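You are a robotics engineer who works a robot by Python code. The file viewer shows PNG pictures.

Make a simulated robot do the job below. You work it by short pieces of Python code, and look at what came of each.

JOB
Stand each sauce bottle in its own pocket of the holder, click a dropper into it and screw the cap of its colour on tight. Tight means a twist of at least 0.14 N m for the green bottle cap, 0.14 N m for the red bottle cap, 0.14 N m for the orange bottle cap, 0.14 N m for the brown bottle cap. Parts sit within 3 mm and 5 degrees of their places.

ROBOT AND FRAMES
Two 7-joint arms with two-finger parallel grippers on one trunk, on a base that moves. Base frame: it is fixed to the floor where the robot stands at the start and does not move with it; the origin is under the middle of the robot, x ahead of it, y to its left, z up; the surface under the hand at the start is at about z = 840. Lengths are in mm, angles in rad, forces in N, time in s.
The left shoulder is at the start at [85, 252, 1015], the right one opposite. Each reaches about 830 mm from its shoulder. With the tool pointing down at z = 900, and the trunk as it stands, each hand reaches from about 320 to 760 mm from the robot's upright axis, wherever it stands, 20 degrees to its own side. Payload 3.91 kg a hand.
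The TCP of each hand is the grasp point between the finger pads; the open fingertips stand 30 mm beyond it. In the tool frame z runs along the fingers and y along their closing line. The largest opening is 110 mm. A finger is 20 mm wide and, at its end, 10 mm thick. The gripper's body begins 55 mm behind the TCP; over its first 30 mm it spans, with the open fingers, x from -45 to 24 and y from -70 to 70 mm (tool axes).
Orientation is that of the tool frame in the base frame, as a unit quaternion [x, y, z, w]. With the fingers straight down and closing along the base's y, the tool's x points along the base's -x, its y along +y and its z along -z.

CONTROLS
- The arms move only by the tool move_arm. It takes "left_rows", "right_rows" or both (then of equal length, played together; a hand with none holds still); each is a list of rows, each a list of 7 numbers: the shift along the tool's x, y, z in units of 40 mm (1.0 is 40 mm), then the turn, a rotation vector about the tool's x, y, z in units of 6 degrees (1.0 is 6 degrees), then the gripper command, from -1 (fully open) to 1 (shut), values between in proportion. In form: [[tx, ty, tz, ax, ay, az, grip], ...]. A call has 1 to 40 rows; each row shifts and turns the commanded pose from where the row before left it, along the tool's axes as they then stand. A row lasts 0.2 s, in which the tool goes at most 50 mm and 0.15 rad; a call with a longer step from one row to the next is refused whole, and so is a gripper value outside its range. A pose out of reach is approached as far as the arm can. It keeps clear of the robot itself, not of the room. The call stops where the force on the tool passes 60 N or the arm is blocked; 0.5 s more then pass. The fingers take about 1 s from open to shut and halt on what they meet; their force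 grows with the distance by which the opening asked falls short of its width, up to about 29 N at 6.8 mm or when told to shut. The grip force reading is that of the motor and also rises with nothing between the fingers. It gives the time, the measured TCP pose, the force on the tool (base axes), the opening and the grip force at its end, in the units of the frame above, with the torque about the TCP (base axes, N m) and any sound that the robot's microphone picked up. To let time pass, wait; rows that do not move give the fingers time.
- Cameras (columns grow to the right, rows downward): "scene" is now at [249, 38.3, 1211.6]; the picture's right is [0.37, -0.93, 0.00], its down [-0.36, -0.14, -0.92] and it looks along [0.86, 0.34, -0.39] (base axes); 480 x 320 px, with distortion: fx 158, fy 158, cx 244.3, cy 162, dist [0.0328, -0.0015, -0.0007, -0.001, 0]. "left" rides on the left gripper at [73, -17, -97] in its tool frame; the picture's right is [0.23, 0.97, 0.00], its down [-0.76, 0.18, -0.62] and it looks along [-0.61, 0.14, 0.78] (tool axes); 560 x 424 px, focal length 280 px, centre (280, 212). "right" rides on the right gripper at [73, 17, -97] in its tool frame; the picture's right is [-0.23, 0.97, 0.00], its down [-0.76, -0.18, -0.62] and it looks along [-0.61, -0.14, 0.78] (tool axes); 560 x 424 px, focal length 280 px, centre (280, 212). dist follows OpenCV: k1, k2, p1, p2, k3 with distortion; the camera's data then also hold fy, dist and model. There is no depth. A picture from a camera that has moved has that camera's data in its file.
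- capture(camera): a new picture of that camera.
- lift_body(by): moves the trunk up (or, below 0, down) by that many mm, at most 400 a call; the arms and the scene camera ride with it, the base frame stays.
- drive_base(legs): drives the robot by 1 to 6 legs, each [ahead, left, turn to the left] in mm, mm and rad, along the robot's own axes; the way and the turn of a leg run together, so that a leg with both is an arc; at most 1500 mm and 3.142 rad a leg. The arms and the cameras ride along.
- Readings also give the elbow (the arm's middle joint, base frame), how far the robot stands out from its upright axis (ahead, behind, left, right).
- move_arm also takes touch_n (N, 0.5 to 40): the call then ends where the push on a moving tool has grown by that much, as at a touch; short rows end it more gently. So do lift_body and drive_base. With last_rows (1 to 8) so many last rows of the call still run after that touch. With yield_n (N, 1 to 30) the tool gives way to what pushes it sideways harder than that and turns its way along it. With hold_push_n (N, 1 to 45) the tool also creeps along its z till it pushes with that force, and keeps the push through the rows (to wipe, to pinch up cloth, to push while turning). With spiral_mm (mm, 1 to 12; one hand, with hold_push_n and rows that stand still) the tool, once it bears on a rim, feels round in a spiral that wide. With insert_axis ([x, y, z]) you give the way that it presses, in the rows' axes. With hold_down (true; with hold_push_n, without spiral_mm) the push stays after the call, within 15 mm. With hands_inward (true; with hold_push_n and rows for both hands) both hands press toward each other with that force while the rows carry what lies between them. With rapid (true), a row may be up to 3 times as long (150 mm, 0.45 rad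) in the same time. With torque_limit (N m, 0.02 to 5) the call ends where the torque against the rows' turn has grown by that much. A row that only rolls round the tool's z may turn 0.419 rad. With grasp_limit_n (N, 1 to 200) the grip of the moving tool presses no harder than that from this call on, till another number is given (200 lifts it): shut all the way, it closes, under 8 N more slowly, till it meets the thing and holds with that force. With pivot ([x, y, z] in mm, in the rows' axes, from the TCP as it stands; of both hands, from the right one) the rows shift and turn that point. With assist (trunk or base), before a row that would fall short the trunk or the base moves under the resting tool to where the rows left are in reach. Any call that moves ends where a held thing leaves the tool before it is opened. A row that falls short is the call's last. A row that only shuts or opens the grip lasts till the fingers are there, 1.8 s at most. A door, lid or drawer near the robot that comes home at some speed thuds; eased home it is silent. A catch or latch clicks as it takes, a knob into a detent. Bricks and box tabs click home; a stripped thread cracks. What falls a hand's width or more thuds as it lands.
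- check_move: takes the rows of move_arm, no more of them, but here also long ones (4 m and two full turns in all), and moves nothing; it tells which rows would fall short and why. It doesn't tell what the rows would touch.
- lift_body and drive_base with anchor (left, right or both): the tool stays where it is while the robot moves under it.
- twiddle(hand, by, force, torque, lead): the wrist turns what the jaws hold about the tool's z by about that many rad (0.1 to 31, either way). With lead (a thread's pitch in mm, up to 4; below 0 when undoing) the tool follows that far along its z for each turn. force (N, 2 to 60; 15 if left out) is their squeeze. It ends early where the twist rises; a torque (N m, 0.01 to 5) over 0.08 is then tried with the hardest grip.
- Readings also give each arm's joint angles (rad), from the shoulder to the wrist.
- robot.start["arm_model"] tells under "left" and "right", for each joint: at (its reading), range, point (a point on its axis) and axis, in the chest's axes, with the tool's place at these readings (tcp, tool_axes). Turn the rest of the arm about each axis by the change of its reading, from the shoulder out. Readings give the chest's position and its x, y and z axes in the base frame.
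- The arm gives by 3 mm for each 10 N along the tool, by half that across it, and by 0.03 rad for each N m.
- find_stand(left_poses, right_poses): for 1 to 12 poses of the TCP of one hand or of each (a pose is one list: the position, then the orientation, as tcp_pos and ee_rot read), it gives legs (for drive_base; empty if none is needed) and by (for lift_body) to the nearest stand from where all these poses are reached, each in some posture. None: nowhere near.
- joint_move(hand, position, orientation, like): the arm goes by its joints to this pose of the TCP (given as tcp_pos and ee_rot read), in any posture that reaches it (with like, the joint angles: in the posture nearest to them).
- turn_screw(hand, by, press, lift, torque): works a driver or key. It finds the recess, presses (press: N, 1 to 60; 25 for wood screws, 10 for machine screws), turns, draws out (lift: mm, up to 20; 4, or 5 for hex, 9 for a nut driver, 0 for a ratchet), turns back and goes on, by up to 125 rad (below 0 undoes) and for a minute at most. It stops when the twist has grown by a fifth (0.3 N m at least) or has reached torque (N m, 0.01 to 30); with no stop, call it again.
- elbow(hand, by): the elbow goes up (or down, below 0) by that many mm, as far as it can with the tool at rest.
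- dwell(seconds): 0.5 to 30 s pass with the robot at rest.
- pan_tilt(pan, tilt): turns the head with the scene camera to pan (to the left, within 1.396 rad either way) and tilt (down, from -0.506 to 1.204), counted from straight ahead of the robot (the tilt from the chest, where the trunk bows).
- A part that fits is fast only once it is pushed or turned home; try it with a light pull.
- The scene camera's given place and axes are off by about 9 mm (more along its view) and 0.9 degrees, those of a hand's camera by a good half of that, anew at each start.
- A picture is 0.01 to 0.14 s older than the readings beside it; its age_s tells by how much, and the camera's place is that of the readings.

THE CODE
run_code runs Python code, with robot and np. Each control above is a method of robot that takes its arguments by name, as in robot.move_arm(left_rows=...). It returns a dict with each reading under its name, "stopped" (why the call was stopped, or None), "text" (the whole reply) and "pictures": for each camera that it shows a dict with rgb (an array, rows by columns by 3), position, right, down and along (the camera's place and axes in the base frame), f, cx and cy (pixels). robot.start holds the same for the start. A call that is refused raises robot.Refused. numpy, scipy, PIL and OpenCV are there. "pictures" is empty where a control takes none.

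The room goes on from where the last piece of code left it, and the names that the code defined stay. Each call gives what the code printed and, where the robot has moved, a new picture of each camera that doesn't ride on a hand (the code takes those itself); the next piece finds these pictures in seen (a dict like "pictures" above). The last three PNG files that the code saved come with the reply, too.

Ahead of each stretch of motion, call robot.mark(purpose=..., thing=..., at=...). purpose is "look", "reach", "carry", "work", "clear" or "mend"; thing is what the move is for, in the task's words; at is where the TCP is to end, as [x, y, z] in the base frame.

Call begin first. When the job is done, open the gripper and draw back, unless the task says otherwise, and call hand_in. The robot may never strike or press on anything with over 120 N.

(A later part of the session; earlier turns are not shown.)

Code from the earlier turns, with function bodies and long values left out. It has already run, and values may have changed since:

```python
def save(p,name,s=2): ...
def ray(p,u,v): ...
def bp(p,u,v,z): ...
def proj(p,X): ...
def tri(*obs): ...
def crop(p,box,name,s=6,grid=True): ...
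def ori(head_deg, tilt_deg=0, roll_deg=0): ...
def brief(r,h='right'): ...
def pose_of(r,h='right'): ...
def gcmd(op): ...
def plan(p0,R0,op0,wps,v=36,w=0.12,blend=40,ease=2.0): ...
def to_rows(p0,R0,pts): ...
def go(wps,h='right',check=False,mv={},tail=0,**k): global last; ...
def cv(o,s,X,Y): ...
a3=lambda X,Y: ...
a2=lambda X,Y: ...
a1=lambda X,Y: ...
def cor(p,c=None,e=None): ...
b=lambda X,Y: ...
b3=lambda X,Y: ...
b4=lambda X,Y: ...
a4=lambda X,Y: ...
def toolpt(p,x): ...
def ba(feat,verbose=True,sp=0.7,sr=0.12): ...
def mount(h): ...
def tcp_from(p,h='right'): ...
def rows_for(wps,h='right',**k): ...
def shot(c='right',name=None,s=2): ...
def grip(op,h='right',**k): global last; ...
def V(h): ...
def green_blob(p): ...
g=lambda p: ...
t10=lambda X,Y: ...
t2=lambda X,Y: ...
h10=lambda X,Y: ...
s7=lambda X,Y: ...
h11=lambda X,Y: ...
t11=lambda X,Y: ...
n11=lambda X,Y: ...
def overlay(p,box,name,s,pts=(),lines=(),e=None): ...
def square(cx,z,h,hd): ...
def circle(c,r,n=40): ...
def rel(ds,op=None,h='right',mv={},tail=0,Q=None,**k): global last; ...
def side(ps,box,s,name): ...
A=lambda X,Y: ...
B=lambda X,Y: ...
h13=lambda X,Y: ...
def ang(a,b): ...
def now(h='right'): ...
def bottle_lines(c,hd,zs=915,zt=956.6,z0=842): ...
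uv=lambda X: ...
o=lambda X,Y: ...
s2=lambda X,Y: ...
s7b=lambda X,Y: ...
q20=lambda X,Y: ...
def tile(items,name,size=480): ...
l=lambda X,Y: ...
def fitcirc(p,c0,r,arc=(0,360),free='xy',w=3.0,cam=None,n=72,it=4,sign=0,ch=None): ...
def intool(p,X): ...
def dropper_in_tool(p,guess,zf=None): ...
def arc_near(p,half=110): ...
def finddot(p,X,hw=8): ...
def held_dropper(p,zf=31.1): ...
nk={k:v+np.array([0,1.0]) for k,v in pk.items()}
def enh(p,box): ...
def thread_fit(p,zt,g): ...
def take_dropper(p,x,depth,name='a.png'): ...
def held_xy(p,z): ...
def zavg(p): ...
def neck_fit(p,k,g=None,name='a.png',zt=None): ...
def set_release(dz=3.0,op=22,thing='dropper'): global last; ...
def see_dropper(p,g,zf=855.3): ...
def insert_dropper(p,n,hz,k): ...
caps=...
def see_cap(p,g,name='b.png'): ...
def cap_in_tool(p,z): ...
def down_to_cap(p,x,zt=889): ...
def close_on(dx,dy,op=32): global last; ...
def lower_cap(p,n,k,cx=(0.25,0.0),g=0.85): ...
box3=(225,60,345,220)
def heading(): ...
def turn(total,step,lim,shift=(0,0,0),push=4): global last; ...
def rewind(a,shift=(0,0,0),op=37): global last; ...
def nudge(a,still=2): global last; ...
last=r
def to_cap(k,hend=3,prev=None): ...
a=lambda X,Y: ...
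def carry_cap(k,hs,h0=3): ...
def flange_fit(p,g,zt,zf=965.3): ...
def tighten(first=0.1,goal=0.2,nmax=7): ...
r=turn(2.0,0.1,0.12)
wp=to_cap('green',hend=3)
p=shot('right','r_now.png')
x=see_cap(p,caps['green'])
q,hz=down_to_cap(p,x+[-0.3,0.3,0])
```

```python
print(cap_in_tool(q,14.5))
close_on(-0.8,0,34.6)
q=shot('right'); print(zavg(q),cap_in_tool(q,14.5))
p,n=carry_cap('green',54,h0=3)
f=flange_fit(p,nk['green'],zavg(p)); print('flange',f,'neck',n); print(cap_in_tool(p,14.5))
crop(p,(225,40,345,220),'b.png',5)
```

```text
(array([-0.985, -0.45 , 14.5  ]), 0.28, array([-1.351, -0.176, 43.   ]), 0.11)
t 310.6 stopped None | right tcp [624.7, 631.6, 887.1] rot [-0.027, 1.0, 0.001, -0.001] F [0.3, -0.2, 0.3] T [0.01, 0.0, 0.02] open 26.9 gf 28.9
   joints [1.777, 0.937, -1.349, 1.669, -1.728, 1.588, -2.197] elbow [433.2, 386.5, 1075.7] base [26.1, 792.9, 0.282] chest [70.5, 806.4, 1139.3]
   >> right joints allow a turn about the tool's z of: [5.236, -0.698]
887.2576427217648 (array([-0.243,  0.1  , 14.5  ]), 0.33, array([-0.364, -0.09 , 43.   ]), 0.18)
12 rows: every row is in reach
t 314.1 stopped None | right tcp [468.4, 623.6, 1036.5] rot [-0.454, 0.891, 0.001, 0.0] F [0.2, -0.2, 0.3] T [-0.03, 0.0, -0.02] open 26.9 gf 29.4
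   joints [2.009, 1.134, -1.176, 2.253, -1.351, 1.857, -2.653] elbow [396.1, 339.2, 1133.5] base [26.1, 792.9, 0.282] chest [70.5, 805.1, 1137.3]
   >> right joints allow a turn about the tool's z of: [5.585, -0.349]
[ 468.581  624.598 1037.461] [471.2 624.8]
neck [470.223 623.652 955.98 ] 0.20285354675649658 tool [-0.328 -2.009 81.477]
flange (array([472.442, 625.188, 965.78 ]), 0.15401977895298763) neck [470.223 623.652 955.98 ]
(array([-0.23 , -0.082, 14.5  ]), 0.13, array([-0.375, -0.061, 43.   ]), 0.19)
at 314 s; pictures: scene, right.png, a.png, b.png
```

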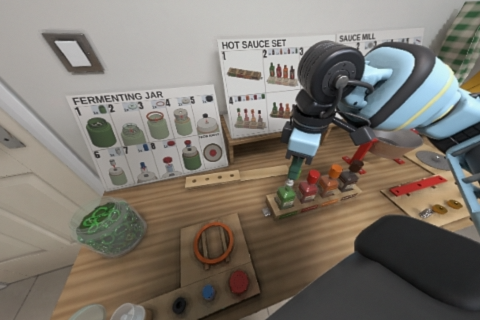

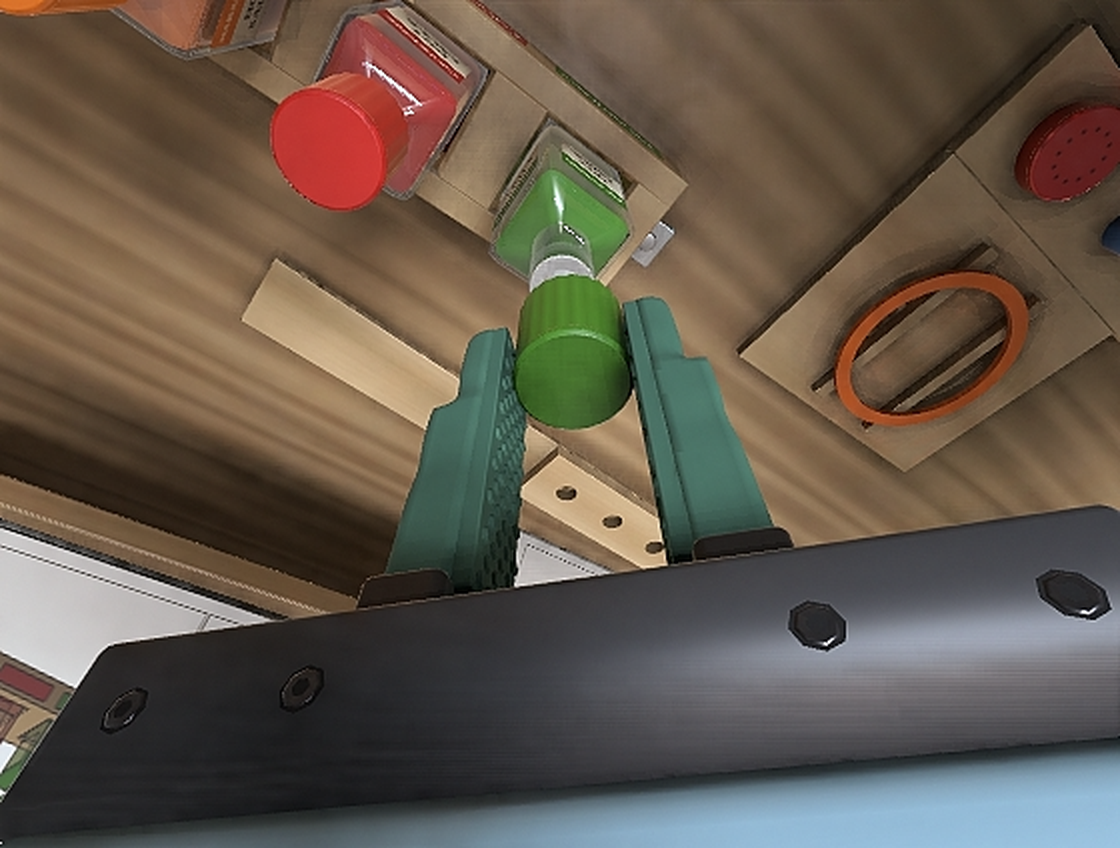

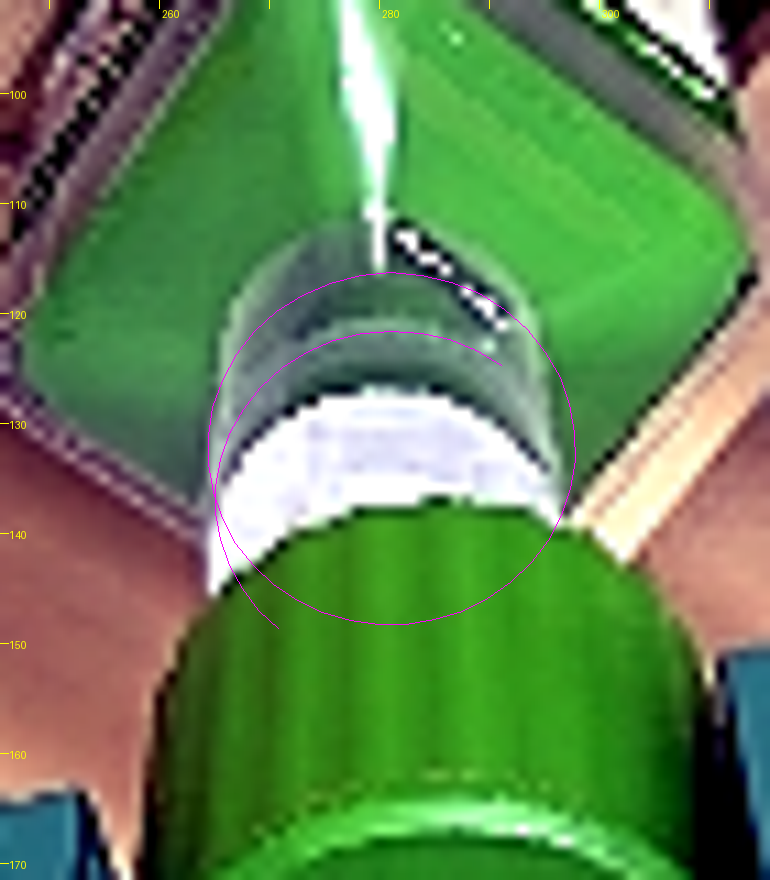

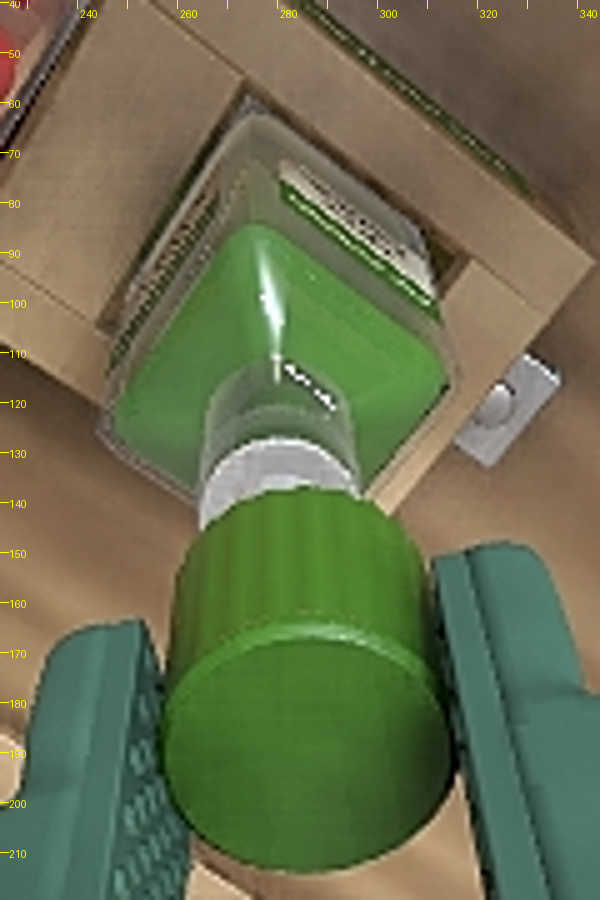

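```python
overlay(p,(245,100,325,170),'b.png',10,[],[circle(f[0],10.0)])
print(intool(p,f[0]))
```

```text
[-2.86  -2.885 71.672]
at 314 s; pictures: b.png
```

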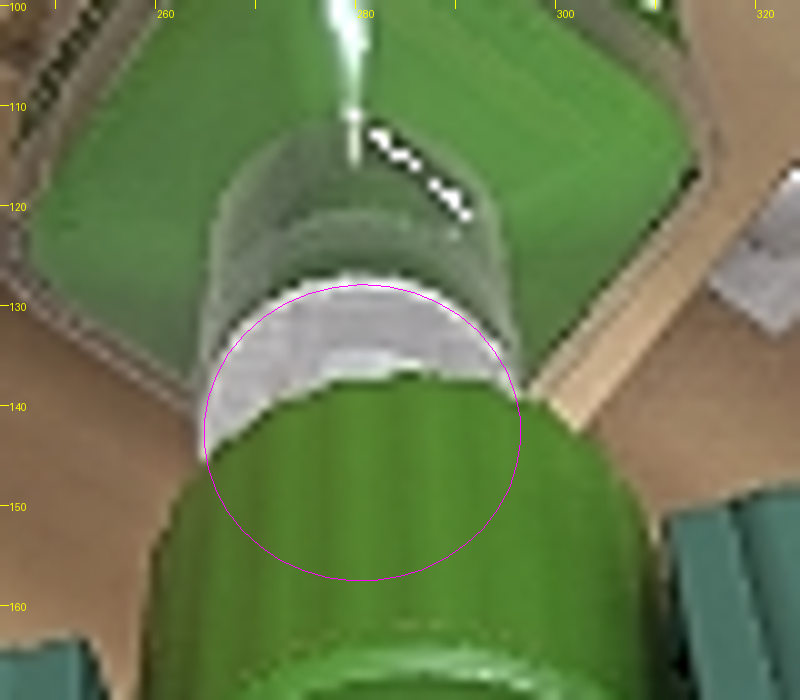

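```python
q=lower_cap(p,f[0],'green',cx=(-0.3,-0.1),g=0.85)
print(cap_in_tool(q,14.5)); crop(q,(225,40,345,220),'b.png',5)
```

```text
shift [3.146 0.359 0.   ]
t 317.1 stopped stopped in row 13 (right hand): the force on the tool changed by as much as was asked; the commanded pose now lies on the row's line, as far along as the tool got | right tcp [472.8, 624.3, 998.0] rot [-0.453, 0.892, 0.001, -0.001] F [0.5, -1.0, 0.6] T [0.02, 0.02, 0.0] open 26.9 gf 29.0
   joints [1.92, 1.152, -1.21, 2.271, -1.452, 1.787, -2.677] elbow [393.4, 334.0, 1117.6] base [26.1, 792.9, 0.282] chest [70.4, 805.1, 1137.3]
   >> right joints allow a turn about the tool's z of: [5.585, -0.349]
   >> stopped in row 13 (right hand): the force on the tool changed by as much as was asked; the commanded pose now lies on the row's line, as far along as the tool got
at touch 998.509044850131 [472.805 623.684 999.018]
(array([-0.228, -0.062, 14.5  ]), 0.11, array([-0.295, -0.008, 43.   ]), 0.22)
at 317 s; pictures: scene, b.png
```

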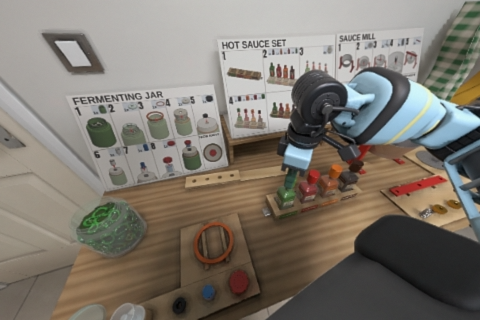

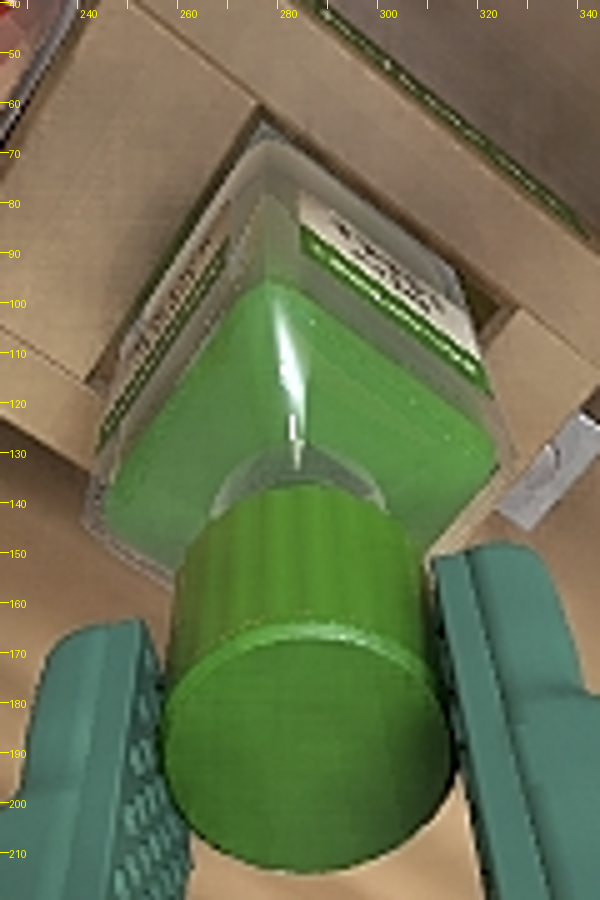

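```python
robot.mark(purpose='work',thing='green bottle cap',at=[472.5,624.3,995.5])
z0=zavg(q)
r=turn(5.5,5.5/16,0.1)
p=shot('right'); z1=zavg(p); print(z0,z1,p['tp'],cap_in_tool(p,14.5))
if not r['stopped'] and z0-z1>1.5:
    rewind(5.6)
    p=shot('right','r_now.png'); z2=zavg(p); hz=14.5-(z1-z2); print(z2,p['tp'],hz,cap_in_tool(p,hz))
```

```text
t 321.3 stopped None | right tcp [471.8, 625.2, 995.3] rot [0.758, -0.652, 0.001, 0.003] F [-2.0, 0.1, 1.5] T [-0.08, 0.25, 0.0] open 26.9 gf 28.8
   joints [1.845, 1.134, -1.133, 2.271, -1.473, 1.826, 2.836] elbow [399.2, 338.4, 1105.5] base [26.1, 792.9, 0.282] chest [70.1, 805.2, 1137.3]
   >> right joints allow a turn about the tool's z of: [0.175, -5.76]
turned 5.513 heading 98.59470286852643
998.509044850131 995.1735751514707 [472.485 624.882 995.047] (array([-0.251, -0.078, 14.5  ]), 0.19, array([-0.544,  0.088, 43.   ]), 0.2)
t 325.6 stopped None | right tcp [472.6, 624.8, 993.6] rot [-0.497, 0.868, 0.002, 0.002] F [-1.1, -1.2, -0.4] T [0.0, -0.01, 0.0] open 36.9 gf 0.0
   joints [1.738, 1.121, -1.011, 2.276, -1.497, 1.862, -2.772] elbow [396.8, 337.8, 1092.6] base [26.1, 792.9, 0.282] chest [70.6, 805.1, 1137.1]
   >> right joints allow a turn about the tool's z of: [5.76, -0.175]
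993.8749436571084 [472.663 623.225 994.15 ] 13.201368505637674 (array([-0.592,  1.381, 13.201]), 0.18, array([-0.508,  1.424, 41.701]), 0.21)
at 326 s; pictures: scene, r_now.png
```

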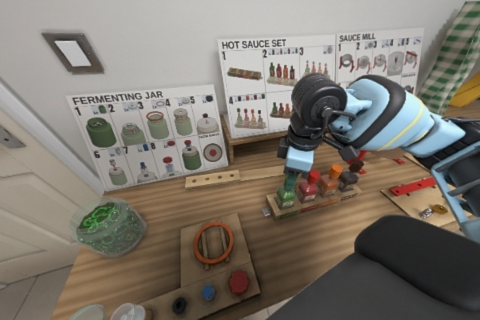

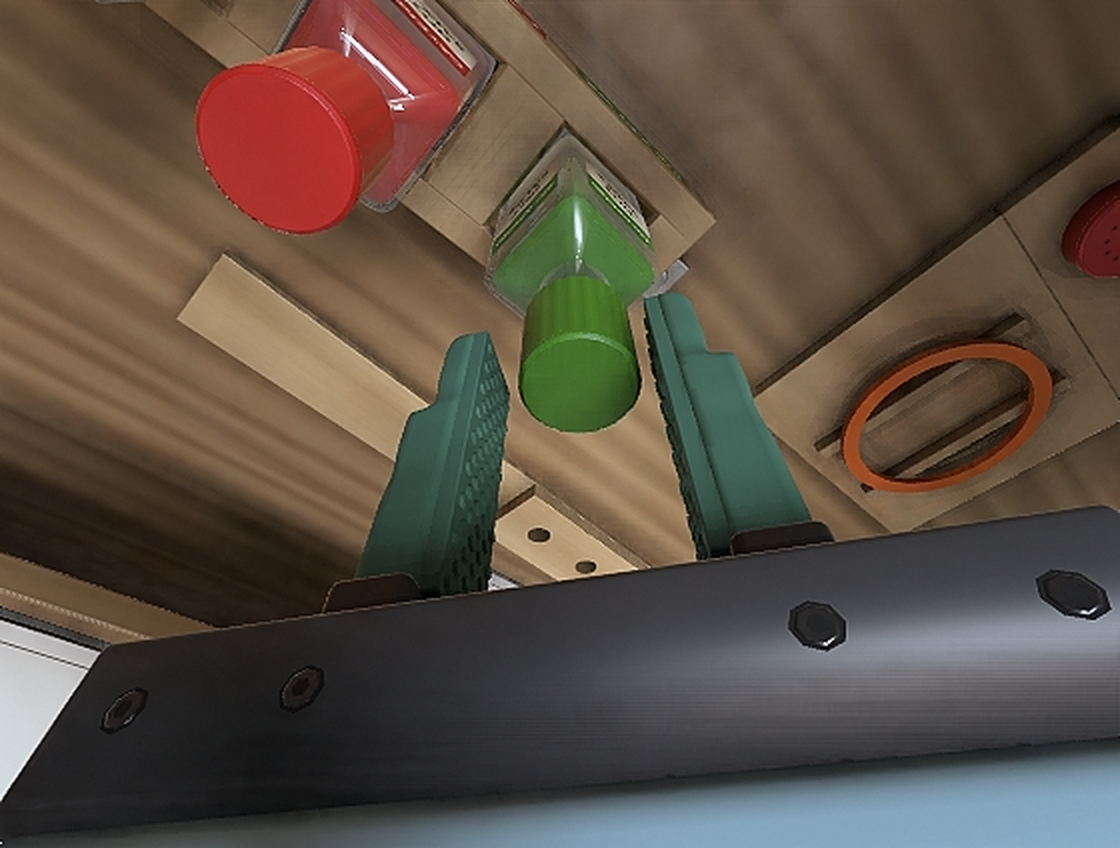

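```python
close_on(-0.3,1.3,37)
r=turn(5.6,0.35,0.1)
p=shot('right'); z1=zavg(p); print(z1,p['tp'],cap_in_tool(p,hz))
if not r['stopped']:
    rewind(2.3)
    p=shot('right','r_now.png'); z2=zavg(p); hz=hz-(z1-z2); print(z2,p['tp'],hz,cap_in_tool(p,hz))
```

```text
t 326.6 stopped None | right tcp [471.9, 624.5, 994.5] rot [-0.5, 0.866, 0.0, 0.003] F [-1.3, 1.1, 0.1] T [0.01, -0.01, 0.01] open 26.8 gf 28.8
   joints [1.74, 1.121, -1.009, 2.279, -1.492, 1.866, -2.772] elbow [396.8, 337.8, 1092.6] base [26.1, 792.9, 0.282] chest [70.6, 805.1, 1137.1]
   >> right joints allow a turn about the tool's z of: [5.76, -0.175]
t 330.9 stopped None | right tcp [470.8, 624.8, 992.0] rot [0.759, -0.651, 0.002, -0.001] F [0.1, -0.2, 3.5] T [-0.01, -0.02, 0.05] open 26.5 gf 28.9
   joints [1.689, 1.107, -0.962, 2.281, -1.51, 1.888, 2.836] elbow [400.1, 343.0, 1084.5] base [26.1, 792.9, 0.282] chest [70.2, 805.2, 1137.1]
   >> right joints allow a turn about the tool's z of: [0.175, -5.76]
turned 5.608 heading 98.80123949640256
992.0094458028784 [471.396 625.046 992.019] (array([ 0.081,  0.093, 13.201]), 0.18, array([-0.627,  0.122, 41.701]), 0.15)
t 332.8 stopped None | right tcp [470.7, 626.1, 991.1] rot [0.903, 0.43, -0.001, 0.0] F [0.0, -0.2, -0.3] T [0.02, -0.02, -0.02] open 36.9 gf 0.0
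   joints [1.7, 1.108, -0.984, 2.278, -1.513, 1.876, 0.527] elbow [398.4, 342.0, 1087.2] base [26.1, 792.9, 0.282] chest [67.6, 805.1, 1140.3]
   >> right joints allow a turn about the tool's z of: [2.443, -3.491]
991.6440581077568 [472.145 624.868 992.188] 12.835980810516048 (array([-0.812,  0.239, 12.836]), 0.29, array([-1.552, -0.162, 41.336]), 0.13)
at 333 s; pictures: scene, r_now.png
```

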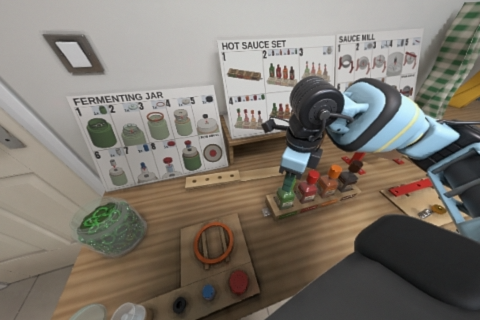

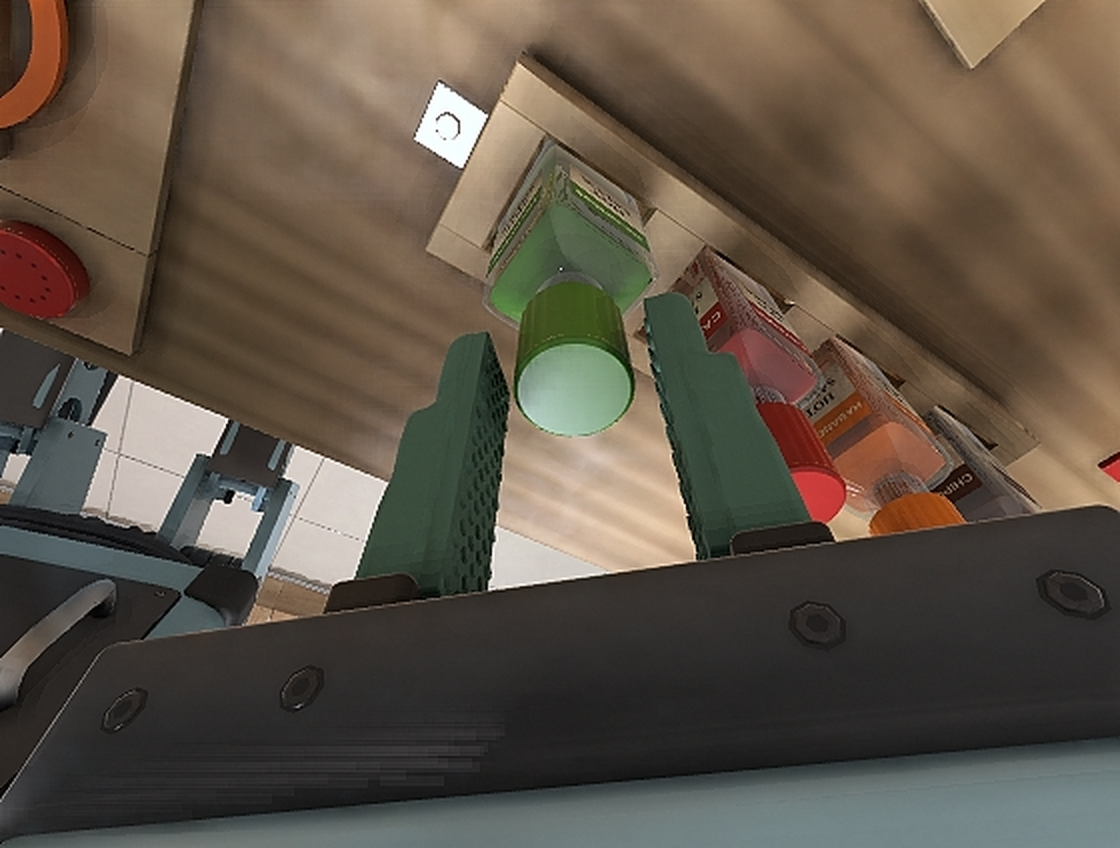

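```python
close_on(-1.0,0,37)
r=turn(2.0,0.1,0.12)
if r['stopped']:
    T=tighten(first=0.1,goal=0.21); print(T)
p=shot('right','r_now.png'); print(zavg(p),p['tp'])
```

```text
t 333.7 stopped None | right tcp [472.9, 624.4, 990.4] rot [0.903, 0.429, 0.0, 0.0] F [-0.5, 0.7, 0.5] T [0.01, -0.02, -0.03] open 26.8 gf 28.5
   joints [1.696, 1.112, -0.986, 2.279, -1.515, 1.873, 0.529] elbow [397.2, 339.5, 1088.8] base [26.1, 792.9, 0.282] chest [67.6, 805.2, 1140.4]
   >> right joints allow a turn about the tool's z of: [2.443, -3.491]
t 336.9 stopped stopped in row 14 (right hand): the torque grew by the amount asked; the commanded pose is now the measured one | right tcp [471.3, 624.4, 989.3] rot [0.985, -0.17, 0.0, 0.001] F [1.0, -0.7, -0.1] T [0.02, -0.01, -0.02] open 26.7 gf 28.5
   joints [1.681, 1.105, -0.969, 2.279, -1.52, 1.883, 1.759] elbow [397.7, 340.6, 1086.0] base [26.2, 792.9, 0.282] chest [67.7, 805.2, 1140.3]
   >> right joints allow a turn about the tool's z of: [1.222, -4.712]
   >> stopped in row 14 (right hand): the torque grew by the amount asked; the commanded pose is now the measured one
turned 1.23 heading 160.38118576124234
0.1 j7 1.852 T [-0.03, 0.0, 0.04] F [0.8, -0.4, 0.4] []
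0.05 j7 1.895 T [0.01, 0.0, 0.19] F [0.2, 0.6, 0.1] []
0.035 j7 1.927 T [-0.03, 0.01, 0.2] F [1.1, -0.1, 0.6] []
0.035 j7 1.965 T [0.01, 0.0, 0.23] F [1.0, -1.4, -0.8] []
0.23
989.994497565566 [471.852 624.442 990.689]
at 341 s; pictures: scene, r_now.png
```

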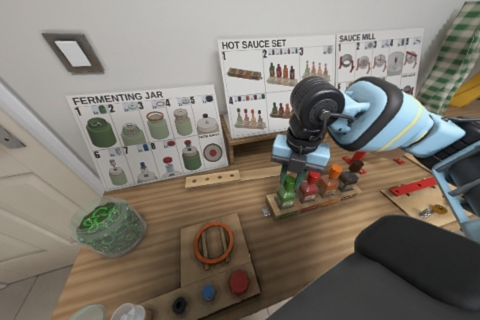

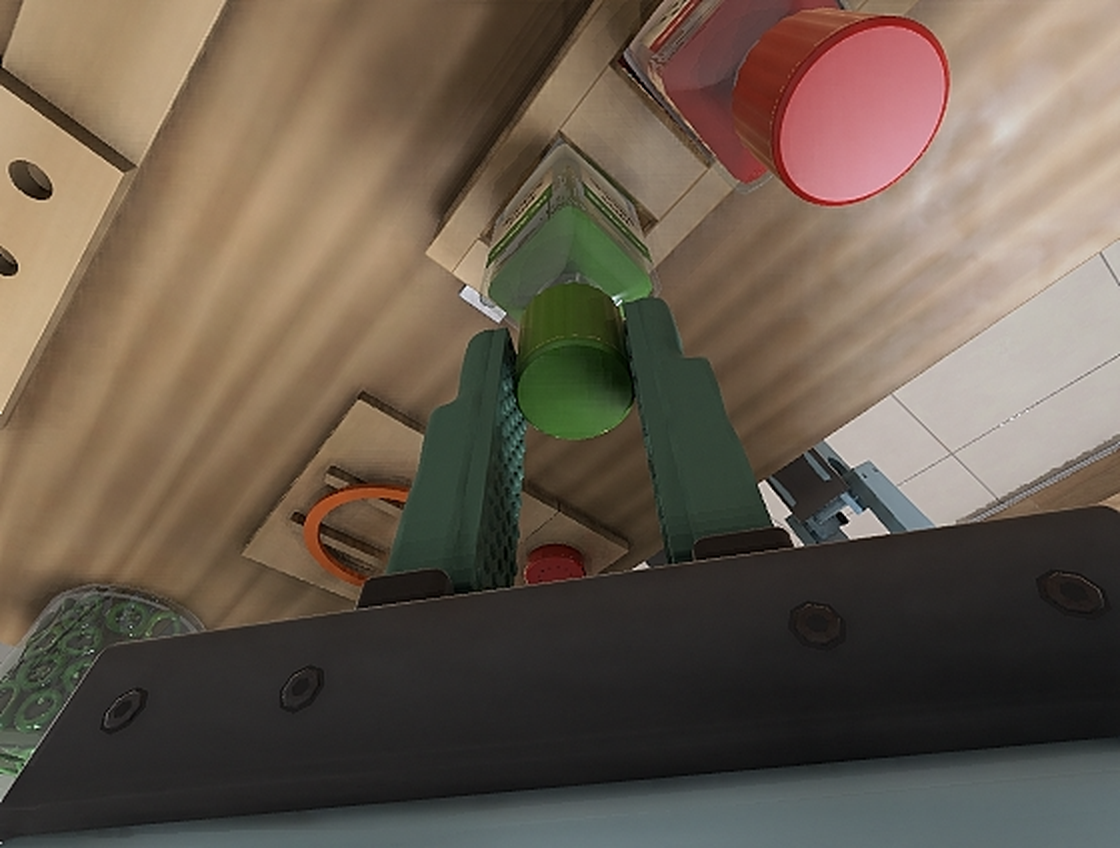

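```python
h=heading(); p0,_=now(); print(h)
wp=[([p0[0],p0[1],1045],ori(h+3),40),([455,540,1115],ori(186),110)]
go(wp,check=True,v=30,blend=25,ease=2,tail=2)
robot.mark(purpose='clear',thing='green bottle cap',at=[455,540,1115])
grip(37)
go(wp,v=30,blend=25,ease=2,tail=2)
p=shot('right','r_now.png'); s=shot('scene'); crop(s,(250,140,390,235),'s_now.png',7)
```

```text
148.56294985351803
11 rows: every row is in reach
t 341.1 stopped None | right tcp [471.3, 624.4, 989.3] rot [0.961, -0.275, 0.0, 0.002] F [-1.1, -0.3, -0.5] T [-0.02, -0.01, 0.02] open 36.9 gf 0.0
   joints [1.749, 1.124, -1.04, 2.279, -1.503, 1.852, 1.972] elbow [396.5, 335.0, 1095.5] base [26.1, 792.9, 0.282] chest [69.8, 805.7, 1137.4]
   >> right joints allow a turn about the tool's z of: [1.047, -4.887]
t 343.5 stopped None | right tcp [454.3, 540.3, 1114.3] rot [0.999, 0.05, 0.0, 0.0] F [0.6, -0.8, -0.2] T [0.01, -0.03, -0.04] open 109.7 gf 0.0
   joints [2.255, 1.351, -1.187, 2.199, -1.161, 2.005, 1.133] elbow [337.7, 293.4, 1163.4] base [26.1, 792.9, 0.282] chest [68.9, 806.1, 1141.5]
   >> right joints allow a turn about the tool's z of: [1.92, -4.014]
at 343 s; pictures: scene, r_now.png, s_now.png
```

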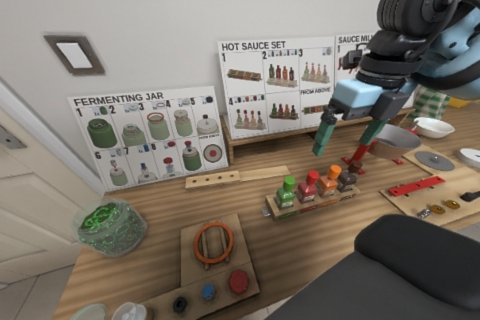

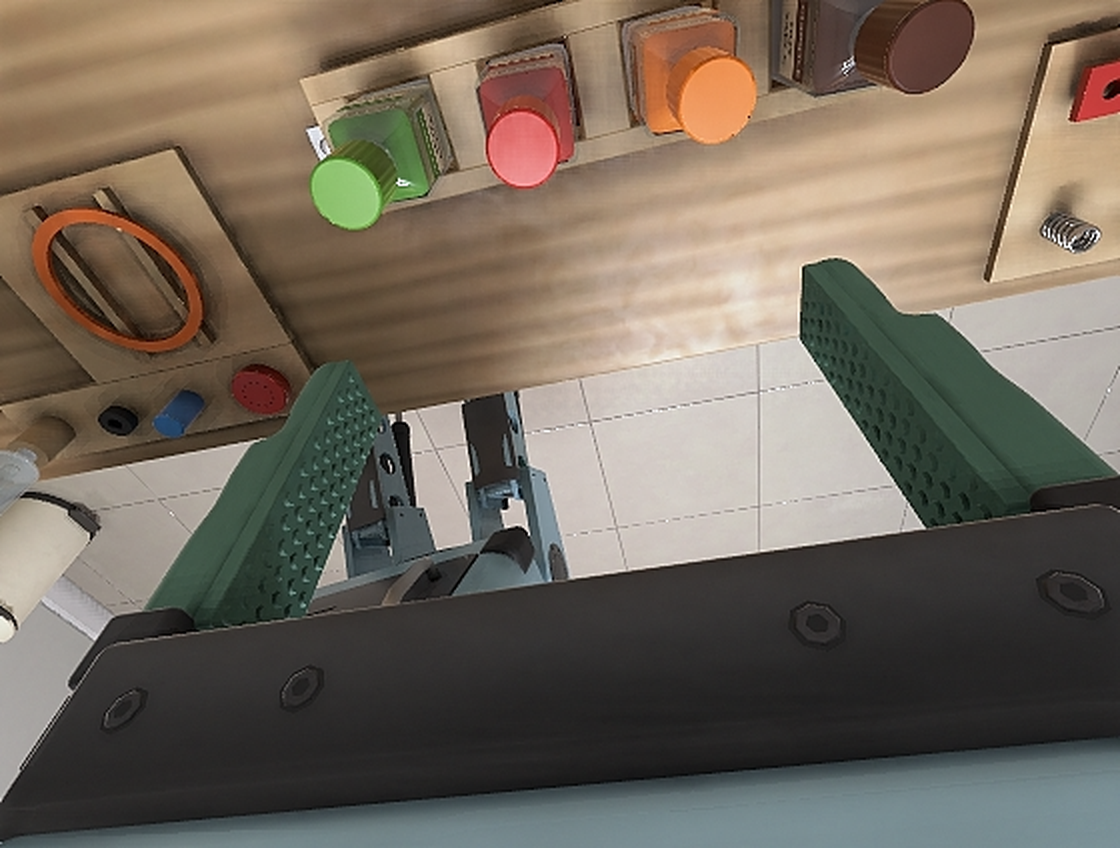

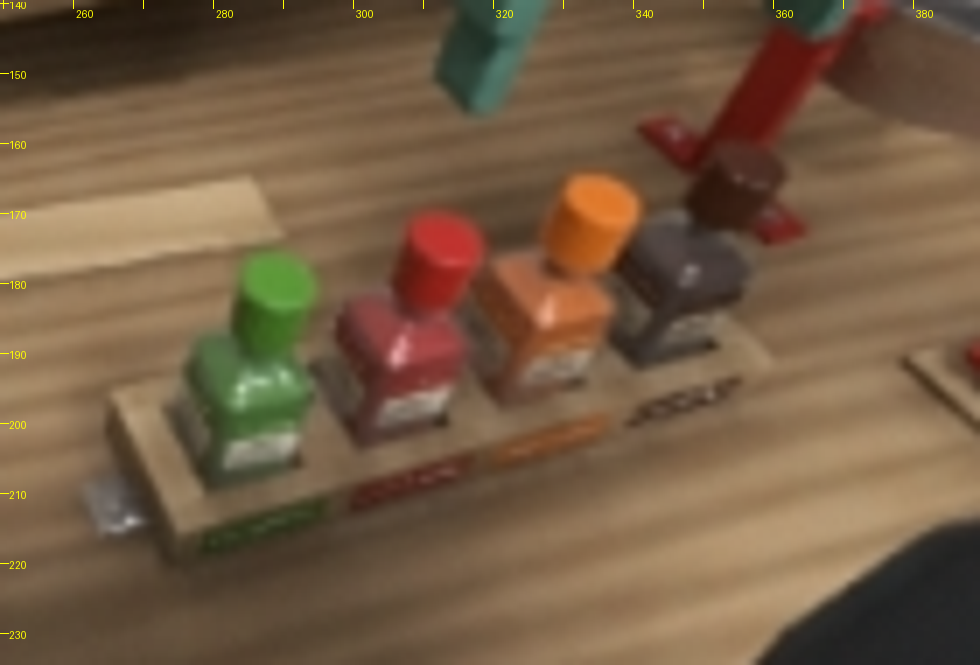

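```python
import cv2
from PIL import Image
pc=cor(p)
def rect(pc,img,z,c=(482,518),ang_=np.radians(5.8),W=330,H=90,s=4):
    u=np.array([-np.sin(ang_),np.cos(ang_)]); v=np.array([np.cos(ang_),np.sin(ang_)])
    a,b=np.meshgrid((W/2-np.arange(W*s)/s),(H/2-np.arange(H*s)/s))
    P=np.stack([c[0]+a*u[0]+b*v[0],c[1]+a*u[1]+b*v[1],np.full_like(a,z)],-1).reshape(-1,3)
    q=np.array(proj(pc,P)).reshape(H*s,W*s,2).astype(np.float32)
    return cv2.remap(img,q[...,0],q[...,1],cv2.INTER_CUBIC)
ims=[]
for z in (875,925,976):
    im=rect(pc,p['rgb'],z).copy()
    for yy in range(20,im.shape[0],40): im[yy,::4]=(0,255,255)
    ims.append(im)
Image.fromarray(np.vstack(ims)).save('b.png')
dz=p['tp'][2]-zavg(p)
for k in ('green','red','orange'):
    x,res=fitcirc(p,[*nk[k],975.5+dz],14,arc=(0,360),free='xy',w=3); print(k,x,res,nk[k])
crop(p,(140,0,500,125),'a.png',4)
```

```text
green [470.368 625.571 975.896  14.   ] 0.8957617552040593 [471.2 624.8]
red [478.419 553.246 975.896  14.   ] 0.49507785607377 [478.3 553.3]
orange [484.026 480.082 975.896  14.   ] 0.5163571088924453 [485.6 480.5]
at 343 s; pictures: b.png, a.png
```

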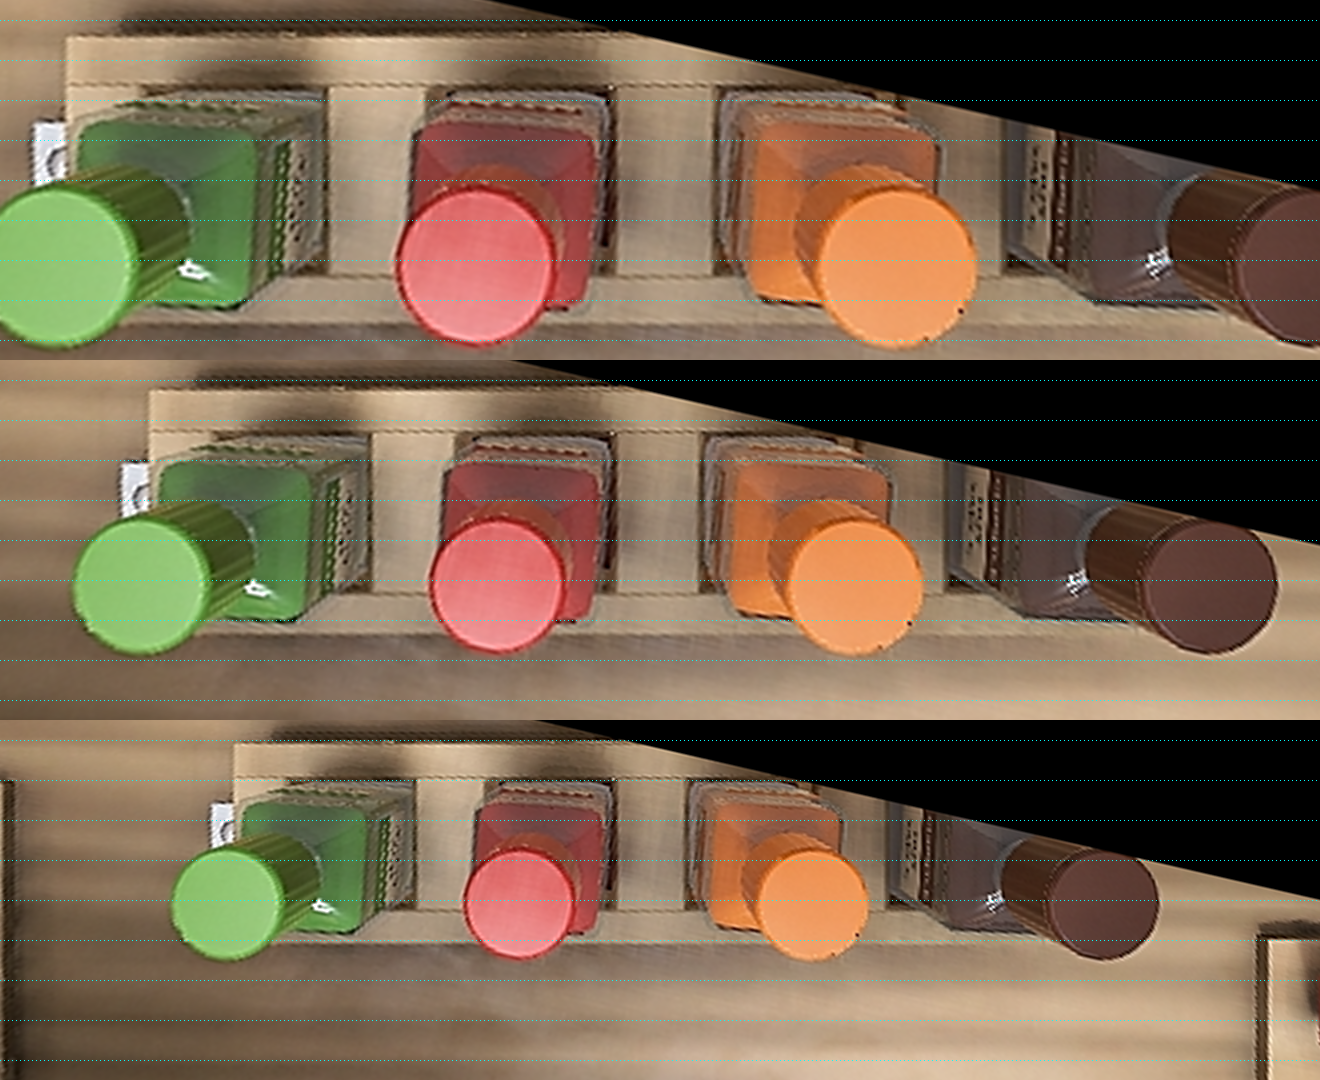

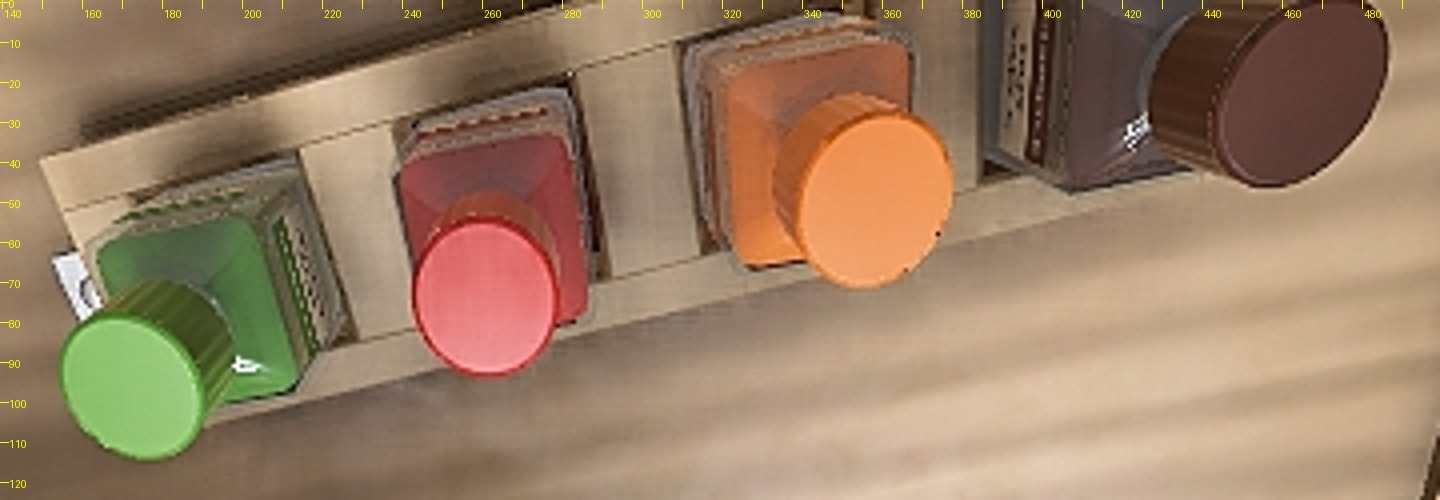

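```python
from scipy.ndimage import gaussian_filter, map_coordinates
im=rect(pc,p['rgb'],925,s=8).astype(float)
Image.fromarray(im[100:600,280:1900].astype(np.uint8)).save('b.png')
def edge(im,p0,p1,ch,w=12):
    f=gaussian_filter(ch(im),2.5); p0=np.array(p0,float); p1=np.array(p1,float); d=(p1-p0)/np.linalg.norm(p1-p0); n=np.array([-d[1],d[0]]); pts=[]
    ss=np.arange(-w,w,0.25)
    for t in np.linspace(0,1,40):
        c=p0+(p1-p0)*t; q=c[None]+ss[:,None]*n; v=map_coordinates(f,[q[:,1],q[:,0]],order=1); g=np.abs(np.gradient(v)); g=g**4; pts.append(c+n*(g@ss)/g.sum())
    pts=np.array(pts); u=np.linalg.svd(pts-pts.mean(0))[2][0]; a=np.degrees(np.arctan2(u[1],u[0])); return round((a+45)%90-45,1)
R=lambda i:i[...,0]-i[...,1]; G=lambda i:i[...,1]-i[...,0]; L=lambda i:i.mean(-1); O=lambda i:i[...,0]-i[...,2]
print('holder far edge',edge(im,(330,62),(1150,66),L),'near edge',edge(im,(1150,548),(1550,548),L))
print('green top',edge(im,(380,203),(560,212),G),'right',edge(im,(622,260),(610,470),G))
print('red top',edge(im,(950,203),(1160,212),R),'right',edge(im,(1202,250),(1186,490),R))
print('orange top',edge(im,(1510,205),(1730,214),O),'left',edge(im,(1472,260),(1464,470),O))
```

```text
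holder far edge -0.0 near edge 0.1
green top 3.5 right 3.7
red top 3.6 right 4.3
orange top 2.6 left 3.0
at 343 s; pictures: b.png
```

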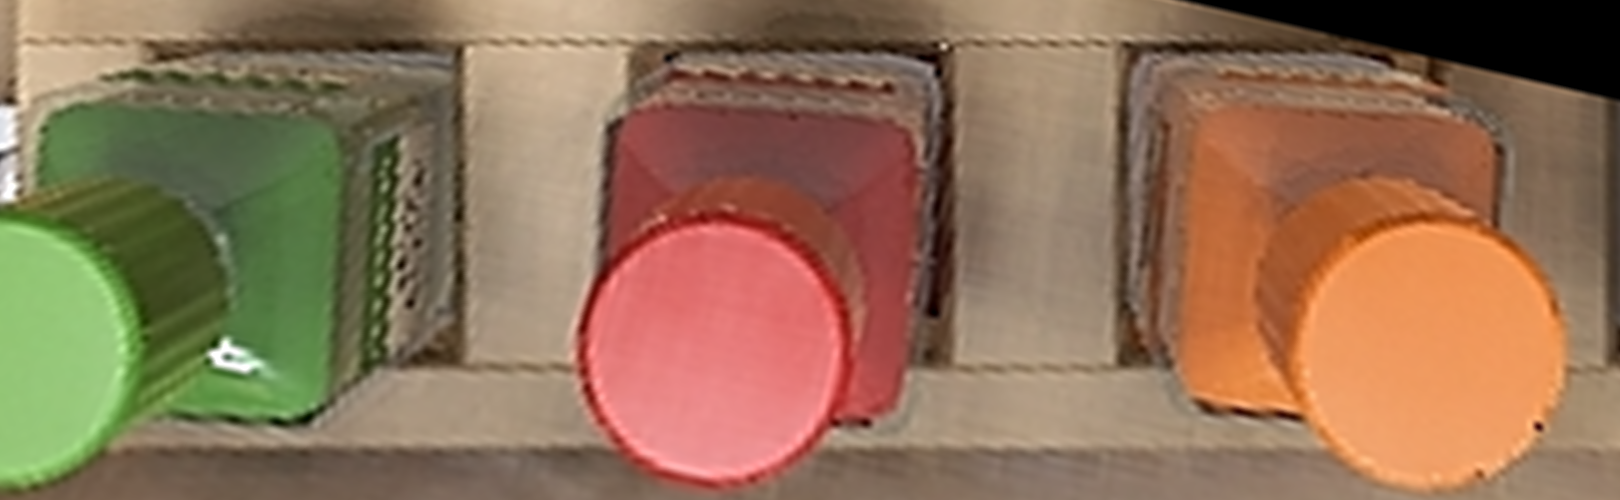

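```python
acc=[shot('right')['rgb'].astype(np.float32) for i in range(8)]
im=rect(pc,np.mean(acc,0),925,s=8).astype(float)
for w in (8,12):
    print('green',edge(im,(380,203),(560,212),G,w),edge(im,(622,260),(610,470),G,w),
      'red',edge(im,(950,201),(1160,214),R,w),edge(im,(1202,250),(1186,490),R,w),edge(im,(1202,260),(1188,470),R,w),
      'orange',edge(im,(1510,205),(1730,214),O,w),edge(im,(1472,260),(1464,470),O,w),'holder',edge(im,(330,62),(1150,66),L,w))
Image.fromarray(np.clip(im[100:600,700:1400],0,255).astype(np.uint8)).resize((1400,1000)).save('b.png')
print(last['left_opening'],last['right_opening'],last['right_contact_force'])
```

```text
green 3.4 3.6 red 3.8 4.2 4.2 orange 2.6 2.7 holder 0.2
green 3.5 3.8 red 3.8 4.4 4.3 orange 2.6 3.0 holder -0.0
110.0 109.7 [0.6, -0.8, -0.2]
at 343 s; pictures: b.png
```

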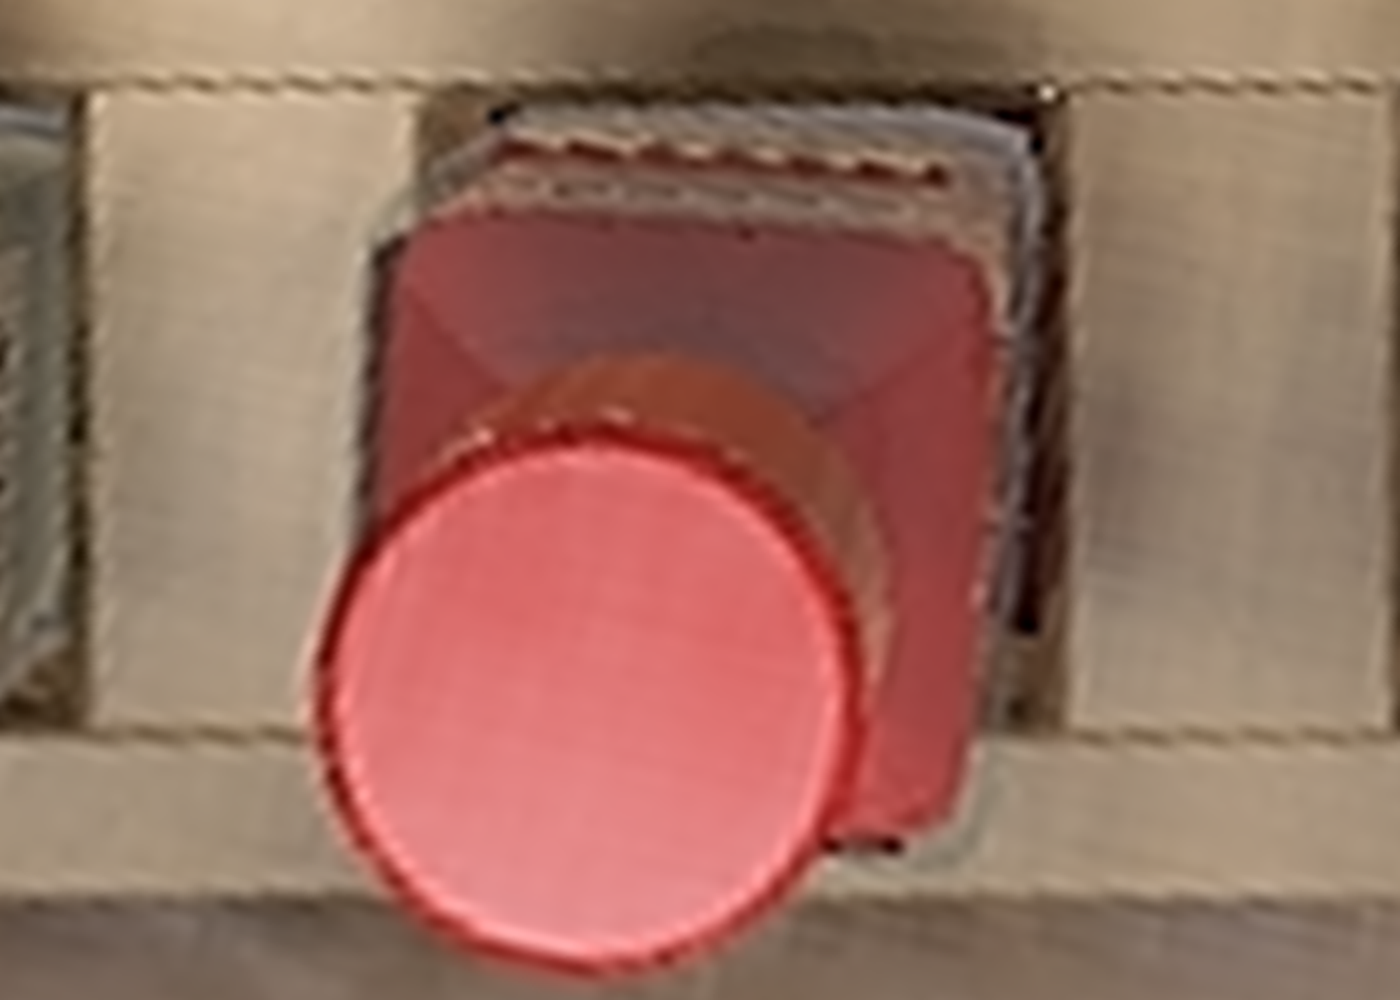

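Request:
hand_in()

```text
Handed in.
```

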